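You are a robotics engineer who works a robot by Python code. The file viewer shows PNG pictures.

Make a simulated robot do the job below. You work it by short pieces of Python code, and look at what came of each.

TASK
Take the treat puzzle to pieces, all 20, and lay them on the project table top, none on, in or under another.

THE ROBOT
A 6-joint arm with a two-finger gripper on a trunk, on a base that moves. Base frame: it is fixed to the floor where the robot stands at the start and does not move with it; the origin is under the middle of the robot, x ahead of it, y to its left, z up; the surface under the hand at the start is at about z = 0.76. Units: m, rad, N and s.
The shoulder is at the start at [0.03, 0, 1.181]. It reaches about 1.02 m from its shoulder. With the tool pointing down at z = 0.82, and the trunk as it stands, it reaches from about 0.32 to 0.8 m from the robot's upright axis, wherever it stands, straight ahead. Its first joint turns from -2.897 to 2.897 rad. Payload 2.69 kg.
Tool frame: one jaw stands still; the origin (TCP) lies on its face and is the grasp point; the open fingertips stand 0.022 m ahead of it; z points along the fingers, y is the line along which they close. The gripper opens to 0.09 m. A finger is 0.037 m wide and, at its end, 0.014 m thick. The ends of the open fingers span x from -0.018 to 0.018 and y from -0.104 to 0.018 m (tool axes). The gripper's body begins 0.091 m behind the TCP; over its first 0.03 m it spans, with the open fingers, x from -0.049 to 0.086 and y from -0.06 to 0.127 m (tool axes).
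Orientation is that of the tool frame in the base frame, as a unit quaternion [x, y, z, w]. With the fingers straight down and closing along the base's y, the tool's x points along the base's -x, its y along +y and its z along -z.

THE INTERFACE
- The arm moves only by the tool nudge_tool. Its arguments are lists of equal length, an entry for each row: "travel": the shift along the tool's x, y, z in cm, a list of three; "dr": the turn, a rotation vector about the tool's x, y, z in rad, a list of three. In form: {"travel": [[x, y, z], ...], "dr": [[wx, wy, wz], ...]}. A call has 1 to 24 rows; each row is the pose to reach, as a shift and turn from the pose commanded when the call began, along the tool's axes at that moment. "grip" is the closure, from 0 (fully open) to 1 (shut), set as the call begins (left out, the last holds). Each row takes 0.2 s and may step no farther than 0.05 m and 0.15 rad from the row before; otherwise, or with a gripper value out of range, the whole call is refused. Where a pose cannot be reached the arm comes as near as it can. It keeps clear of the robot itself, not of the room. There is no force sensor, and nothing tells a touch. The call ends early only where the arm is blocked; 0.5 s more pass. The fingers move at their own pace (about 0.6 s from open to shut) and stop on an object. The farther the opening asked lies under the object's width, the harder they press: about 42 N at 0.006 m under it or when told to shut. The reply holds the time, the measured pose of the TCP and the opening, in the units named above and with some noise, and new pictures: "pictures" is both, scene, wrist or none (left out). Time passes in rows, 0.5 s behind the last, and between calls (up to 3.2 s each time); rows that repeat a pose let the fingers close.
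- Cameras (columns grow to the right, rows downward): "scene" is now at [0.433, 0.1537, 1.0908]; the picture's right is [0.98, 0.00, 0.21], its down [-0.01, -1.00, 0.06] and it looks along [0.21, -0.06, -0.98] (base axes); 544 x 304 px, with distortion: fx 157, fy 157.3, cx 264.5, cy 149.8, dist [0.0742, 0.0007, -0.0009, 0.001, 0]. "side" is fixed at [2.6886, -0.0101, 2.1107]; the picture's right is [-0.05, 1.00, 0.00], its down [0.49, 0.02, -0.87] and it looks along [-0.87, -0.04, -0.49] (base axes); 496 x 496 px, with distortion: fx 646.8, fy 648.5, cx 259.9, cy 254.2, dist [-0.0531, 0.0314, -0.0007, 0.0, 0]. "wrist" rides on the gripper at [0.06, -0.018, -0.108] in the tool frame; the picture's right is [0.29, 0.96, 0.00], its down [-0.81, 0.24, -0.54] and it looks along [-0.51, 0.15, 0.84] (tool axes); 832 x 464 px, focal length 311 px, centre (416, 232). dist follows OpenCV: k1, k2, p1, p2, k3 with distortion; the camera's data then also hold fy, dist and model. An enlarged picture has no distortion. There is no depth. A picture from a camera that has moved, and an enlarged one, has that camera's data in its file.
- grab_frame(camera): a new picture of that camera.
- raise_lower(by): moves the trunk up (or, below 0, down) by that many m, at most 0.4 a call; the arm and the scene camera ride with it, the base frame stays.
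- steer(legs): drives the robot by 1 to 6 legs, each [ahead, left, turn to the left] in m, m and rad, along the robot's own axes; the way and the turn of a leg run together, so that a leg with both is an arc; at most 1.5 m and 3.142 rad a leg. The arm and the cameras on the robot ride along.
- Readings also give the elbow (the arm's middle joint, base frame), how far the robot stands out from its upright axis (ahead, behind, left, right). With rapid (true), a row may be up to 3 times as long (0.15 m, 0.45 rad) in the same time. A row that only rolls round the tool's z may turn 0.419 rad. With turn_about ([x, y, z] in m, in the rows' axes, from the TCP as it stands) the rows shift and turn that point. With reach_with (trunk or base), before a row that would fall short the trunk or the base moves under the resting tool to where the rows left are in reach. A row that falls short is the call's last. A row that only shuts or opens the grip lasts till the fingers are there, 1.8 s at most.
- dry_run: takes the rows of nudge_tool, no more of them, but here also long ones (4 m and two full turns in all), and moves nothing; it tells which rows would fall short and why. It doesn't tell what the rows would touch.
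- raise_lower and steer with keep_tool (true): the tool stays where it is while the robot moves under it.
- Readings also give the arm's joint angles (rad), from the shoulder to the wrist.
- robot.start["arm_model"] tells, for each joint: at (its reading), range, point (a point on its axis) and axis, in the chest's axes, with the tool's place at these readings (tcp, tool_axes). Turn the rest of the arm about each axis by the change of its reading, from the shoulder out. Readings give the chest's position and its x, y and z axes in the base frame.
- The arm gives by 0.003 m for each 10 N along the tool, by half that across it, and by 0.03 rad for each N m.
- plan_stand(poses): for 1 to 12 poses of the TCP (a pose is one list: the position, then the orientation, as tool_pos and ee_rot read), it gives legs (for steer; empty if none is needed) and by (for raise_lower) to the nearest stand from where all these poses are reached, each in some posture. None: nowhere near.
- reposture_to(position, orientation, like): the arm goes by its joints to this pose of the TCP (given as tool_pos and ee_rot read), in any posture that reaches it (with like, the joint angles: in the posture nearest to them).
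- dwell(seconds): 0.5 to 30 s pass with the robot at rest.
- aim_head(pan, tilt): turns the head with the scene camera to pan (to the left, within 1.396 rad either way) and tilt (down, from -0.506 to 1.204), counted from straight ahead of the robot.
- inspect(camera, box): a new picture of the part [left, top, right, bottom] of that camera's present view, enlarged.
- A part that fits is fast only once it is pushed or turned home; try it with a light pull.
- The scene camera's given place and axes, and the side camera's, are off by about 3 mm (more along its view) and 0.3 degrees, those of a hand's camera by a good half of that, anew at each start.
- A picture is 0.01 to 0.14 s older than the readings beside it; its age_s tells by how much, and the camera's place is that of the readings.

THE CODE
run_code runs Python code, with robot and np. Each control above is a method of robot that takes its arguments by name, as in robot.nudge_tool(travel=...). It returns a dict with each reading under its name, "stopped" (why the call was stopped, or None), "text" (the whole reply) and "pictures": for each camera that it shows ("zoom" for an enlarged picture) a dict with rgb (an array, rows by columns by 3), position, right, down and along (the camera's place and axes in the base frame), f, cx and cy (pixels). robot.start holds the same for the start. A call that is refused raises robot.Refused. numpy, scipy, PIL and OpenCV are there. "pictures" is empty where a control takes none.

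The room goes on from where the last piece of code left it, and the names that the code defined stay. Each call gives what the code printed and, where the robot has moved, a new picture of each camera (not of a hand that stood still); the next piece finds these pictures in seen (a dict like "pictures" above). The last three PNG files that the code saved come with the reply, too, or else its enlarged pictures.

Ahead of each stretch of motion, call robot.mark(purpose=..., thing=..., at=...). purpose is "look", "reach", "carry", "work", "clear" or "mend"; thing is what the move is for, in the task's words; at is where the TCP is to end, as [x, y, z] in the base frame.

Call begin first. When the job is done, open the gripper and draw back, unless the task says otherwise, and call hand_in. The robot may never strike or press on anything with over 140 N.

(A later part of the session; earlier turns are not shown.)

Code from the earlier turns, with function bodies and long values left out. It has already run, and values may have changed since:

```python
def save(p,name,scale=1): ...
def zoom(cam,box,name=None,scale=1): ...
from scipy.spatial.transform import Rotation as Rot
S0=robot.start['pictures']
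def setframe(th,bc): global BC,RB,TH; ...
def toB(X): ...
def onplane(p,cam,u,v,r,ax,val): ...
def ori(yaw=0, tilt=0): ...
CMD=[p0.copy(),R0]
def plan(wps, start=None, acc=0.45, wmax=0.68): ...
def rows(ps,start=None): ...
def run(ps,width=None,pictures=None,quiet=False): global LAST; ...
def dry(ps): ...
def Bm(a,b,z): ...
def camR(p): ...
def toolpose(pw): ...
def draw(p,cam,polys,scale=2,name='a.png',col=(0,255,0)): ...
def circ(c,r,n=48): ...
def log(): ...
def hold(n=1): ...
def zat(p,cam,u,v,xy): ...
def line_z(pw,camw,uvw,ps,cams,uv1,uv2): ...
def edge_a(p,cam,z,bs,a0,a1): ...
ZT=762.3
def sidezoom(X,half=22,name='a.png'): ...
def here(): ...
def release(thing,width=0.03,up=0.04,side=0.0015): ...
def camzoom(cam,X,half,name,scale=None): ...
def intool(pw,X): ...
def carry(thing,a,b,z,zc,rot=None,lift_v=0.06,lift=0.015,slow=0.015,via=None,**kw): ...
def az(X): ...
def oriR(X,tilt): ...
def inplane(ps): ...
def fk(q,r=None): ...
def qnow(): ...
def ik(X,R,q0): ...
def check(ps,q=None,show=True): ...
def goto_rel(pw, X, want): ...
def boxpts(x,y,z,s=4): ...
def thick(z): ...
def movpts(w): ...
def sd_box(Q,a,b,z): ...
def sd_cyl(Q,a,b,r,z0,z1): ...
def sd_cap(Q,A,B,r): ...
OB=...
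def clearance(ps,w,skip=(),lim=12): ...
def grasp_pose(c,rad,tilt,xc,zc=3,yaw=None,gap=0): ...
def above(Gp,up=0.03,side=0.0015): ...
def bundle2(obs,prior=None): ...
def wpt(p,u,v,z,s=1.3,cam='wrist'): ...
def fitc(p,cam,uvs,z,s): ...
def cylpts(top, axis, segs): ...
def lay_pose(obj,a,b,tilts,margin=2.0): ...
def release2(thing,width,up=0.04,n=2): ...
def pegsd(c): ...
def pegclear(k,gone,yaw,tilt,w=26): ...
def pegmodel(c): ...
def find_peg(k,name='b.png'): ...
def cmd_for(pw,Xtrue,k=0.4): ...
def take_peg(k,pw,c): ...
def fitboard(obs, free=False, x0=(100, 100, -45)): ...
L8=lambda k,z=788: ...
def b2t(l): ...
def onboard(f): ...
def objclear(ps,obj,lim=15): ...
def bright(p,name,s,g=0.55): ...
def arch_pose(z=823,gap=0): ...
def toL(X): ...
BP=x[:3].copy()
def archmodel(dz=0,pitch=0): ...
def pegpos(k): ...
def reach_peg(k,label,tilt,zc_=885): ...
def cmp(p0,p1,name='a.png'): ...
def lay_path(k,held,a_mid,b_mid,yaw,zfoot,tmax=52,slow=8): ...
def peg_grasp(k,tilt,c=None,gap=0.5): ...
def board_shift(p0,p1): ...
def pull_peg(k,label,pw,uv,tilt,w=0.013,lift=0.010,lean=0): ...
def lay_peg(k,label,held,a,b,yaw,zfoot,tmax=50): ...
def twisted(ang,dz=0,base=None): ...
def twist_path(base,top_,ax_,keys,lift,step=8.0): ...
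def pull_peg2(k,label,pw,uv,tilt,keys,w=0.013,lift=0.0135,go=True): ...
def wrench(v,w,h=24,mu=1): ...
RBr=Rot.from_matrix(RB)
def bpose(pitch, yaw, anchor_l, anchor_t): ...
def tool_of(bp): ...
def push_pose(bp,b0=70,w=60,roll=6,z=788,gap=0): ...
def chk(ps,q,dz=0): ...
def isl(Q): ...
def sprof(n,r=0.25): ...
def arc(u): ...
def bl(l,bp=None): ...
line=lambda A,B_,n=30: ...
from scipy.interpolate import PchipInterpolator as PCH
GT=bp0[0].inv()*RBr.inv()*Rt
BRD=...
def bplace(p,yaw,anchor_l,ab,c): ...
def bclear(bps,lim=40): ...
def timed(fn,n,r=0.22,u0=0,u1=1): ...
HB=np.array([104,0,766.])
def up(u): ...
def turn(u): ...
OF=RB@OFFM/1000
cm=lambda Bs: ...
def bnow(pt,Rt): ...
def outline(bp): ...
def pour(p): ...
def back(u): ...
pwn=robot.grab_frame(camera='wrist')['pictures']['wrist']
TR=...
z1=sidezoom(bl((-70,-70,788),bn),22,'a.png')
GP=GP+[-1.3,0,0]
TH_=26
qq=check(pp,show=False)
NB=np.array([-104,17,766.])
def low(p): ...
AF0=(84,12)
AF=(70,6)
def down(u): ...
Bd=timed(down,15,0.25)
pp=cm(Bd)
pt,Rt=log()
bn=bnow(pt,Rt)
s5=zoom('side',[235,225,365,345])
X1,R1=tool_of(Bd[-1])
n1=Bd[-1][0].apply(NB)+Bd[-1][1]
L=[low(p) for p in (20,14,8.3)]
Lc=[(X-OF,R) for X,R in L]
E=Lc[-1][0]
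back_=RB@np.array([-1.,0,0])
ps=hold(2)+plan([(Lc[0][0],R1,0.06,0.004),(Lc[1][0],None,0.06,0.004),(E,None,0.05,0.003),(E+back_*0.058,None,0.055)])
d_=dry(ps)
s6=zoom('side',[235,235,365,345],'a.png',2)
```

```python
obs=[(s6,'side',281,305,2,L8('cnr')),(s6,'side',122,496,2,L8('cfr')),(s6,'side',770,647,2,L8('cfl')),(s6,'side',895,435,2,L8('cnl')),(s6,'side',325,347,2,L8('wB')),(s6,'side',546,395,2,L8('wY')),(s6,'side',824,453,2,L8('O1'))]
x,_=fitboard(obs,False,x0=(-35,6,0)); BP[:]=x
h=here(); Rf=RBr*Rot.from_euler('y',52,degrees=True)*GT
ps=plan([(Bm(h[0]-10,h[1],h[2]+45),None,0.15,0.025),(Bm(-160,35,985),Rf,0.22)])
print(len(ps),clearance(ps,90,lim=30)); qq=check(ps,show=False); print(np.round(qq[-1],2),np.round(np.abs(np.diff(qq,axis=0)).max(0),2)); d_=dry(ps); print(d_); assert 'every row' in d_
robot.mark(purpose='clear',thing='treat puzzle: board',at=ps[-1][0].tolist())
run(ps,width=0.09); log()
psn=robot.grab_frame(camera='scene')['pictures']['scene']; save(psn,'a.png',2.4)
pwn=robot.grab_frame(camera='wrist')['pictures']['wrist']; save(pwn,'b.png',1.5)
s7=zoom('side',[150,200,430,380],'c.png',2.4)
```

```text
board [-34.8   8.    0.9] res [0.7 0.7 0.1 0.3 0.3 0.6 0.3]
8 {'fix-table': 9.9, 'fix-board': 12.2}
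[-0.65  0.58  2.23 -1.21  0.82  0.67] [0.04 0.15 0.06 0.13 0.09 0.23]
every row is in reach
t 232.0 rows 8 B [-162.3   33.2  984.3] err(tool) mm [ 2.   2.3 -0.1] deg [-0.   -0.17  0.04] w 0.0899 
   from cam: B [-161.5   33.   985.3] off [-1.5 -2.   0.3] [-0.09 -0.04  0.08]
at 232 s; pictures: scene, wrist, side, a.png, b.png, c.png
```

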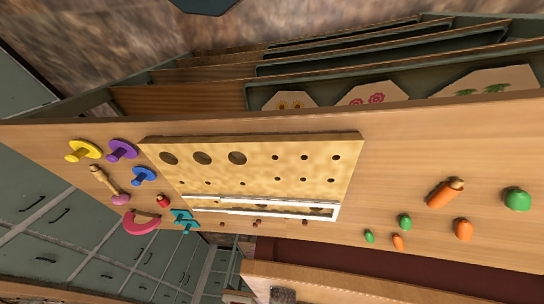

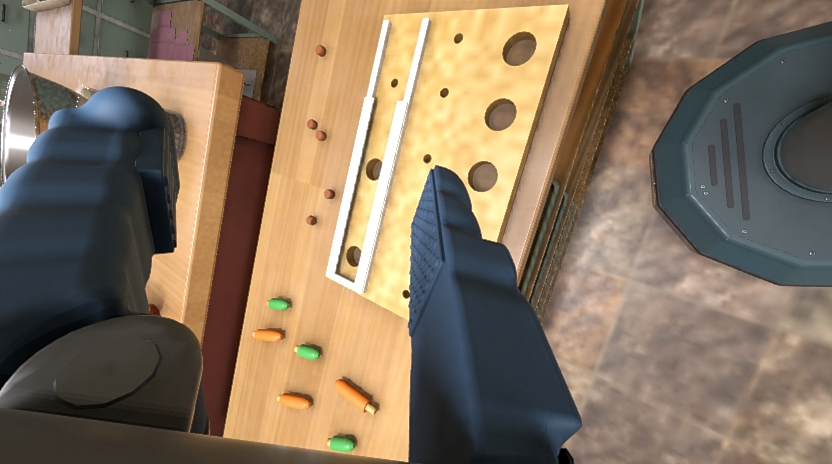

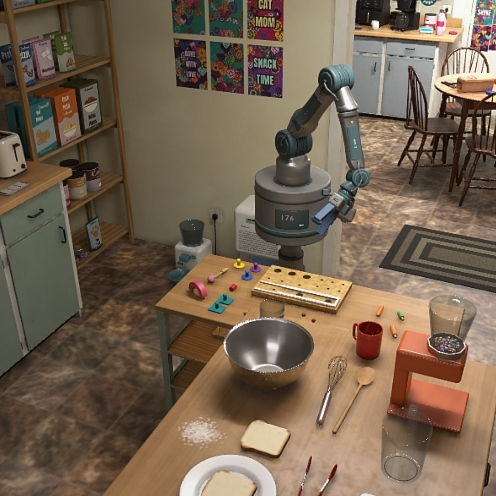

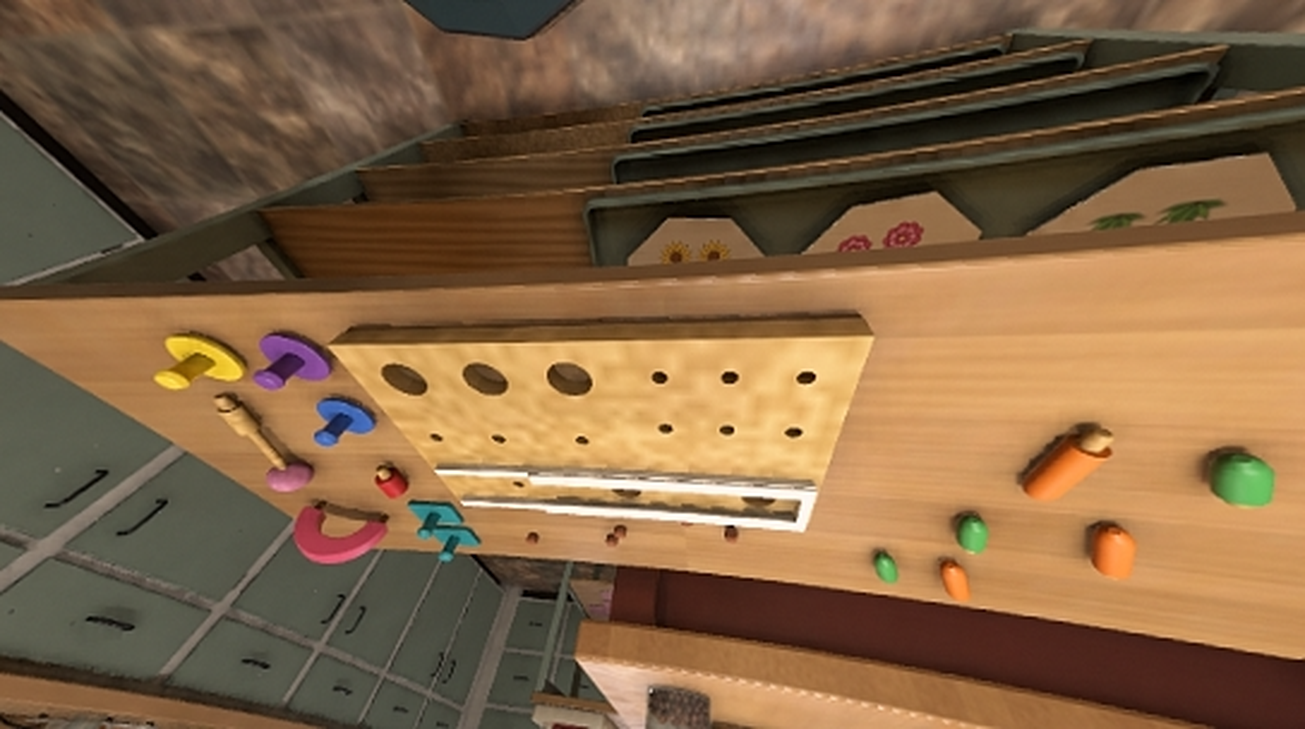

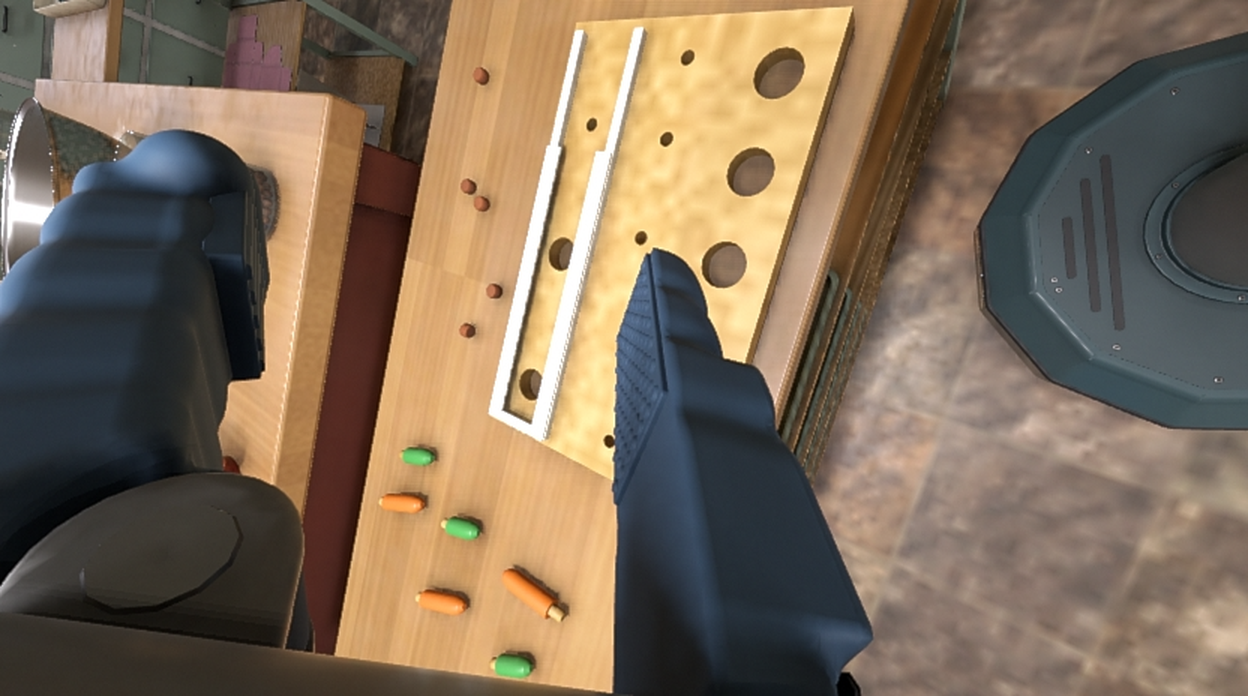

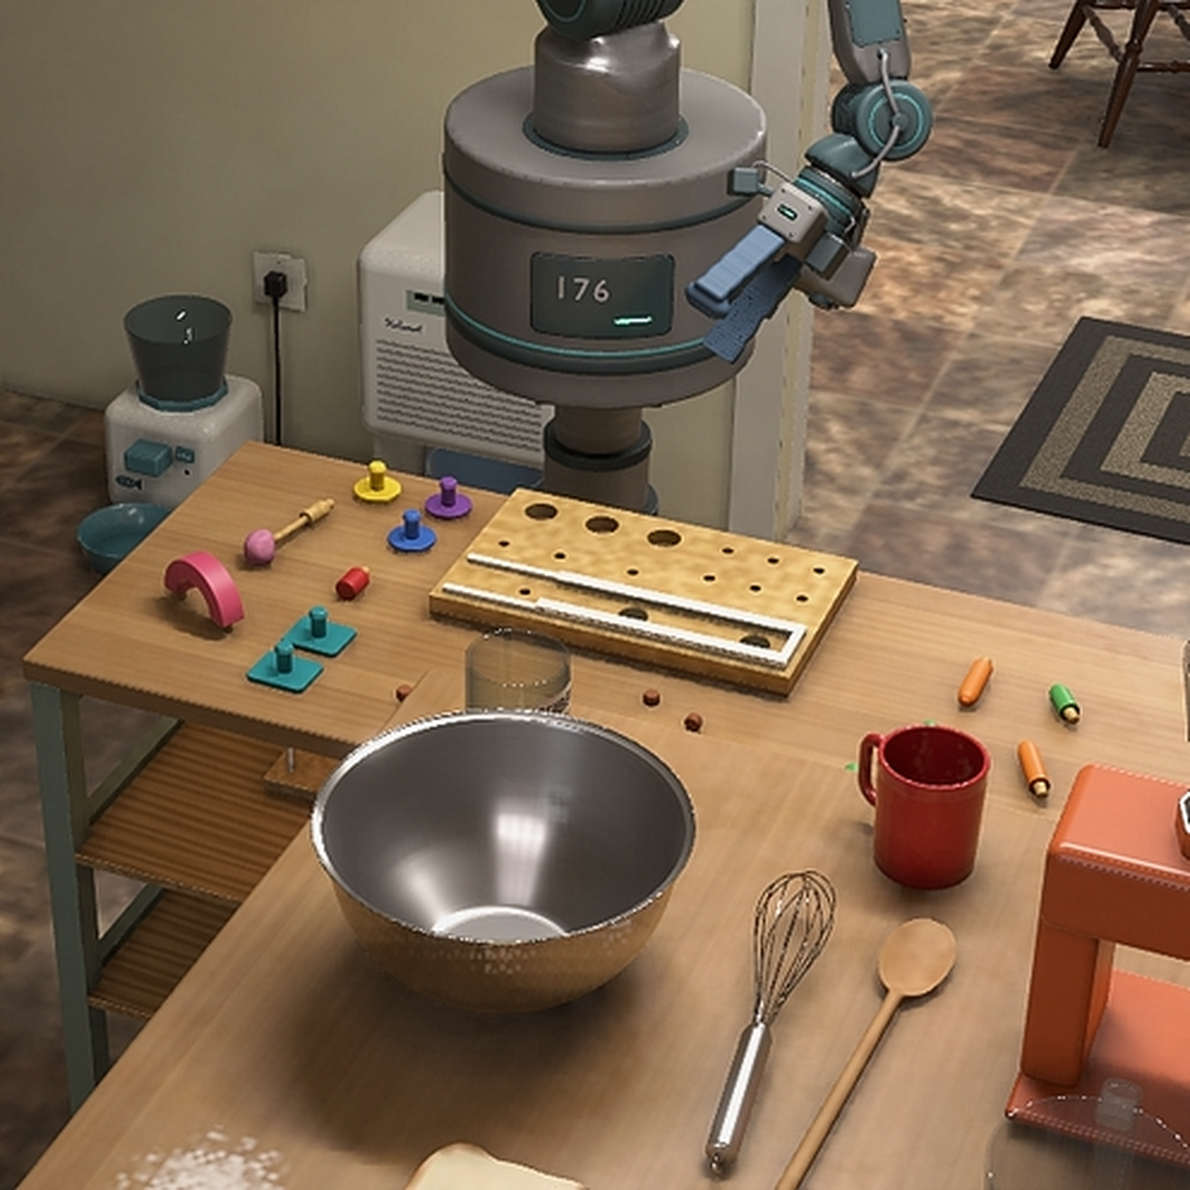

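```python
zoom('side',[170,245,270,325],'a.png',2)
zoom('wrist',[230,20,470,260],'b.png',1.2)
now=robot.grab_frame(camera='side')['pictures']['side']; cmp(S0['side'],now,'c.png')
```

```text
at 232 s; pictures: a.png, b.png, c.png
```

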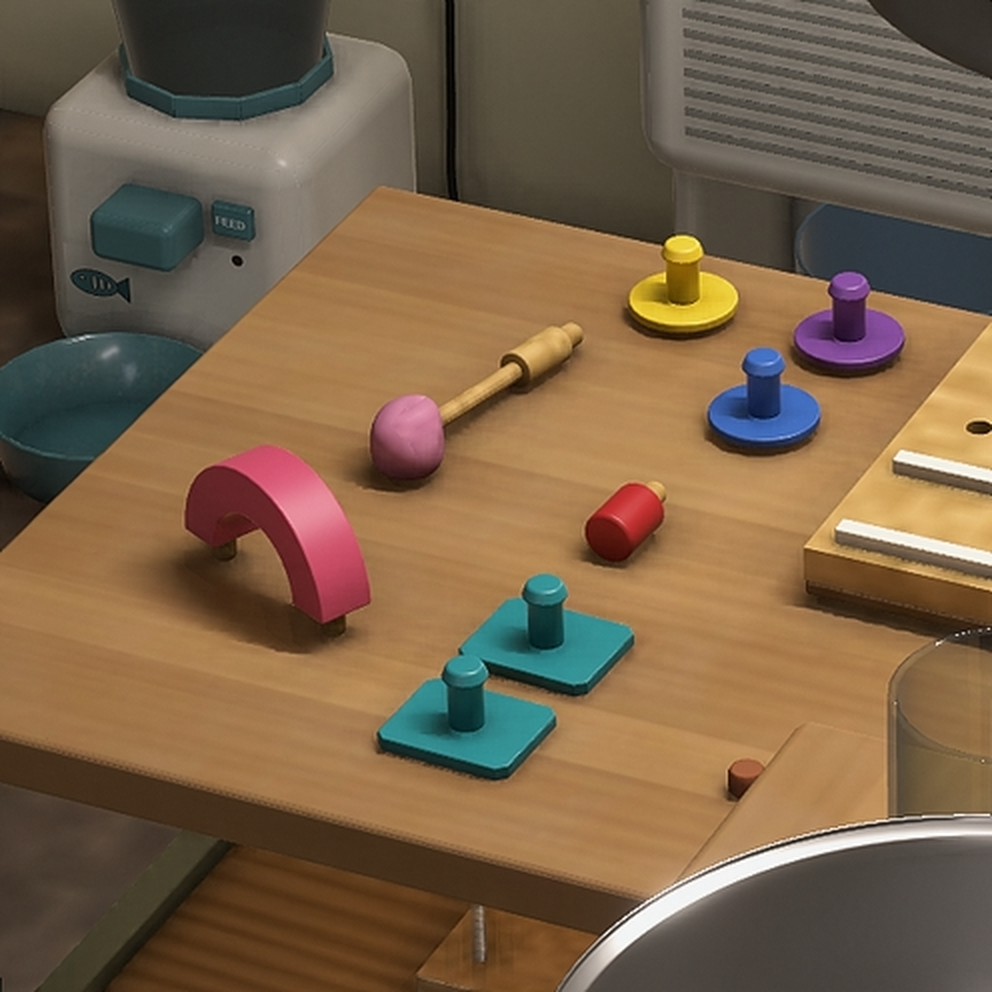

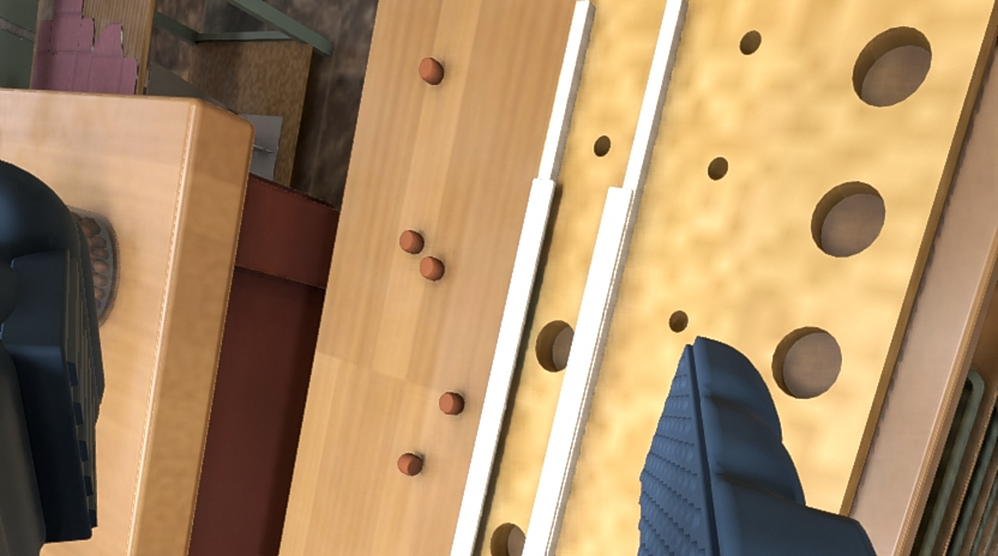

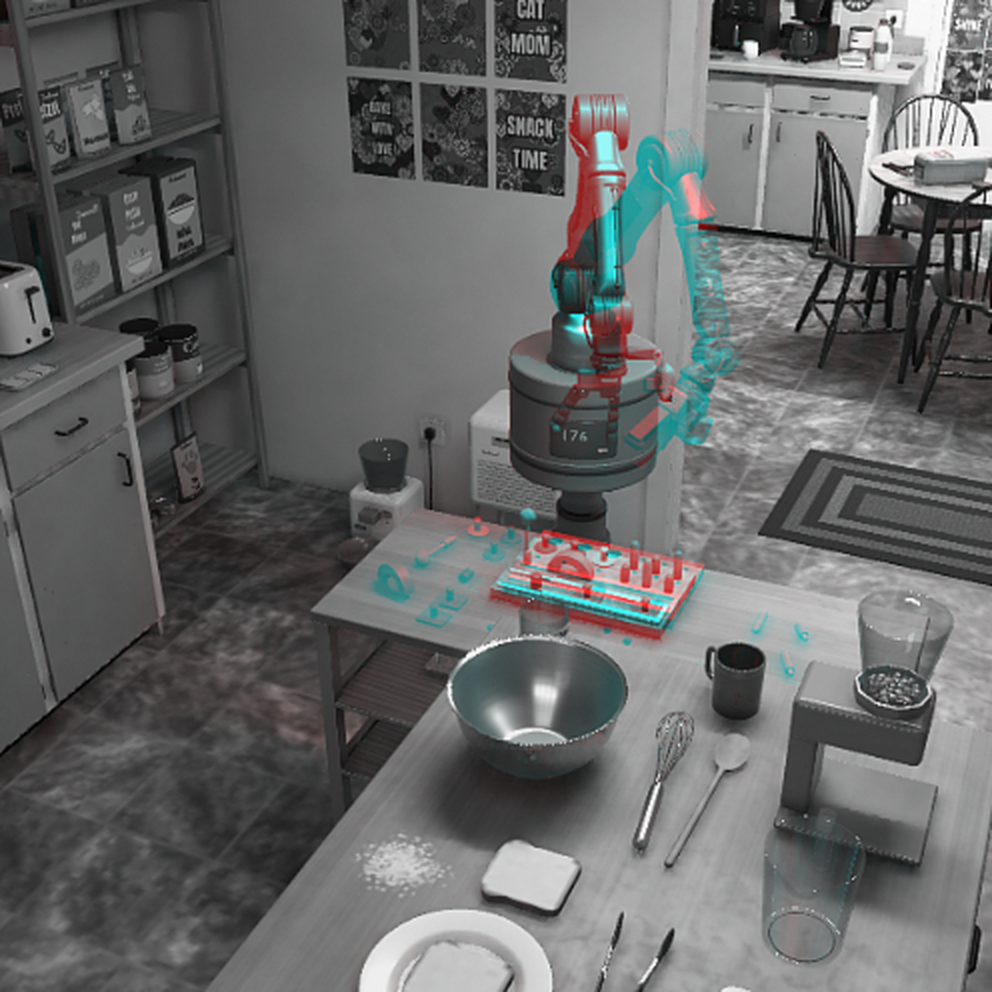

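Request:
hand_in()

```text
Handed in.
```

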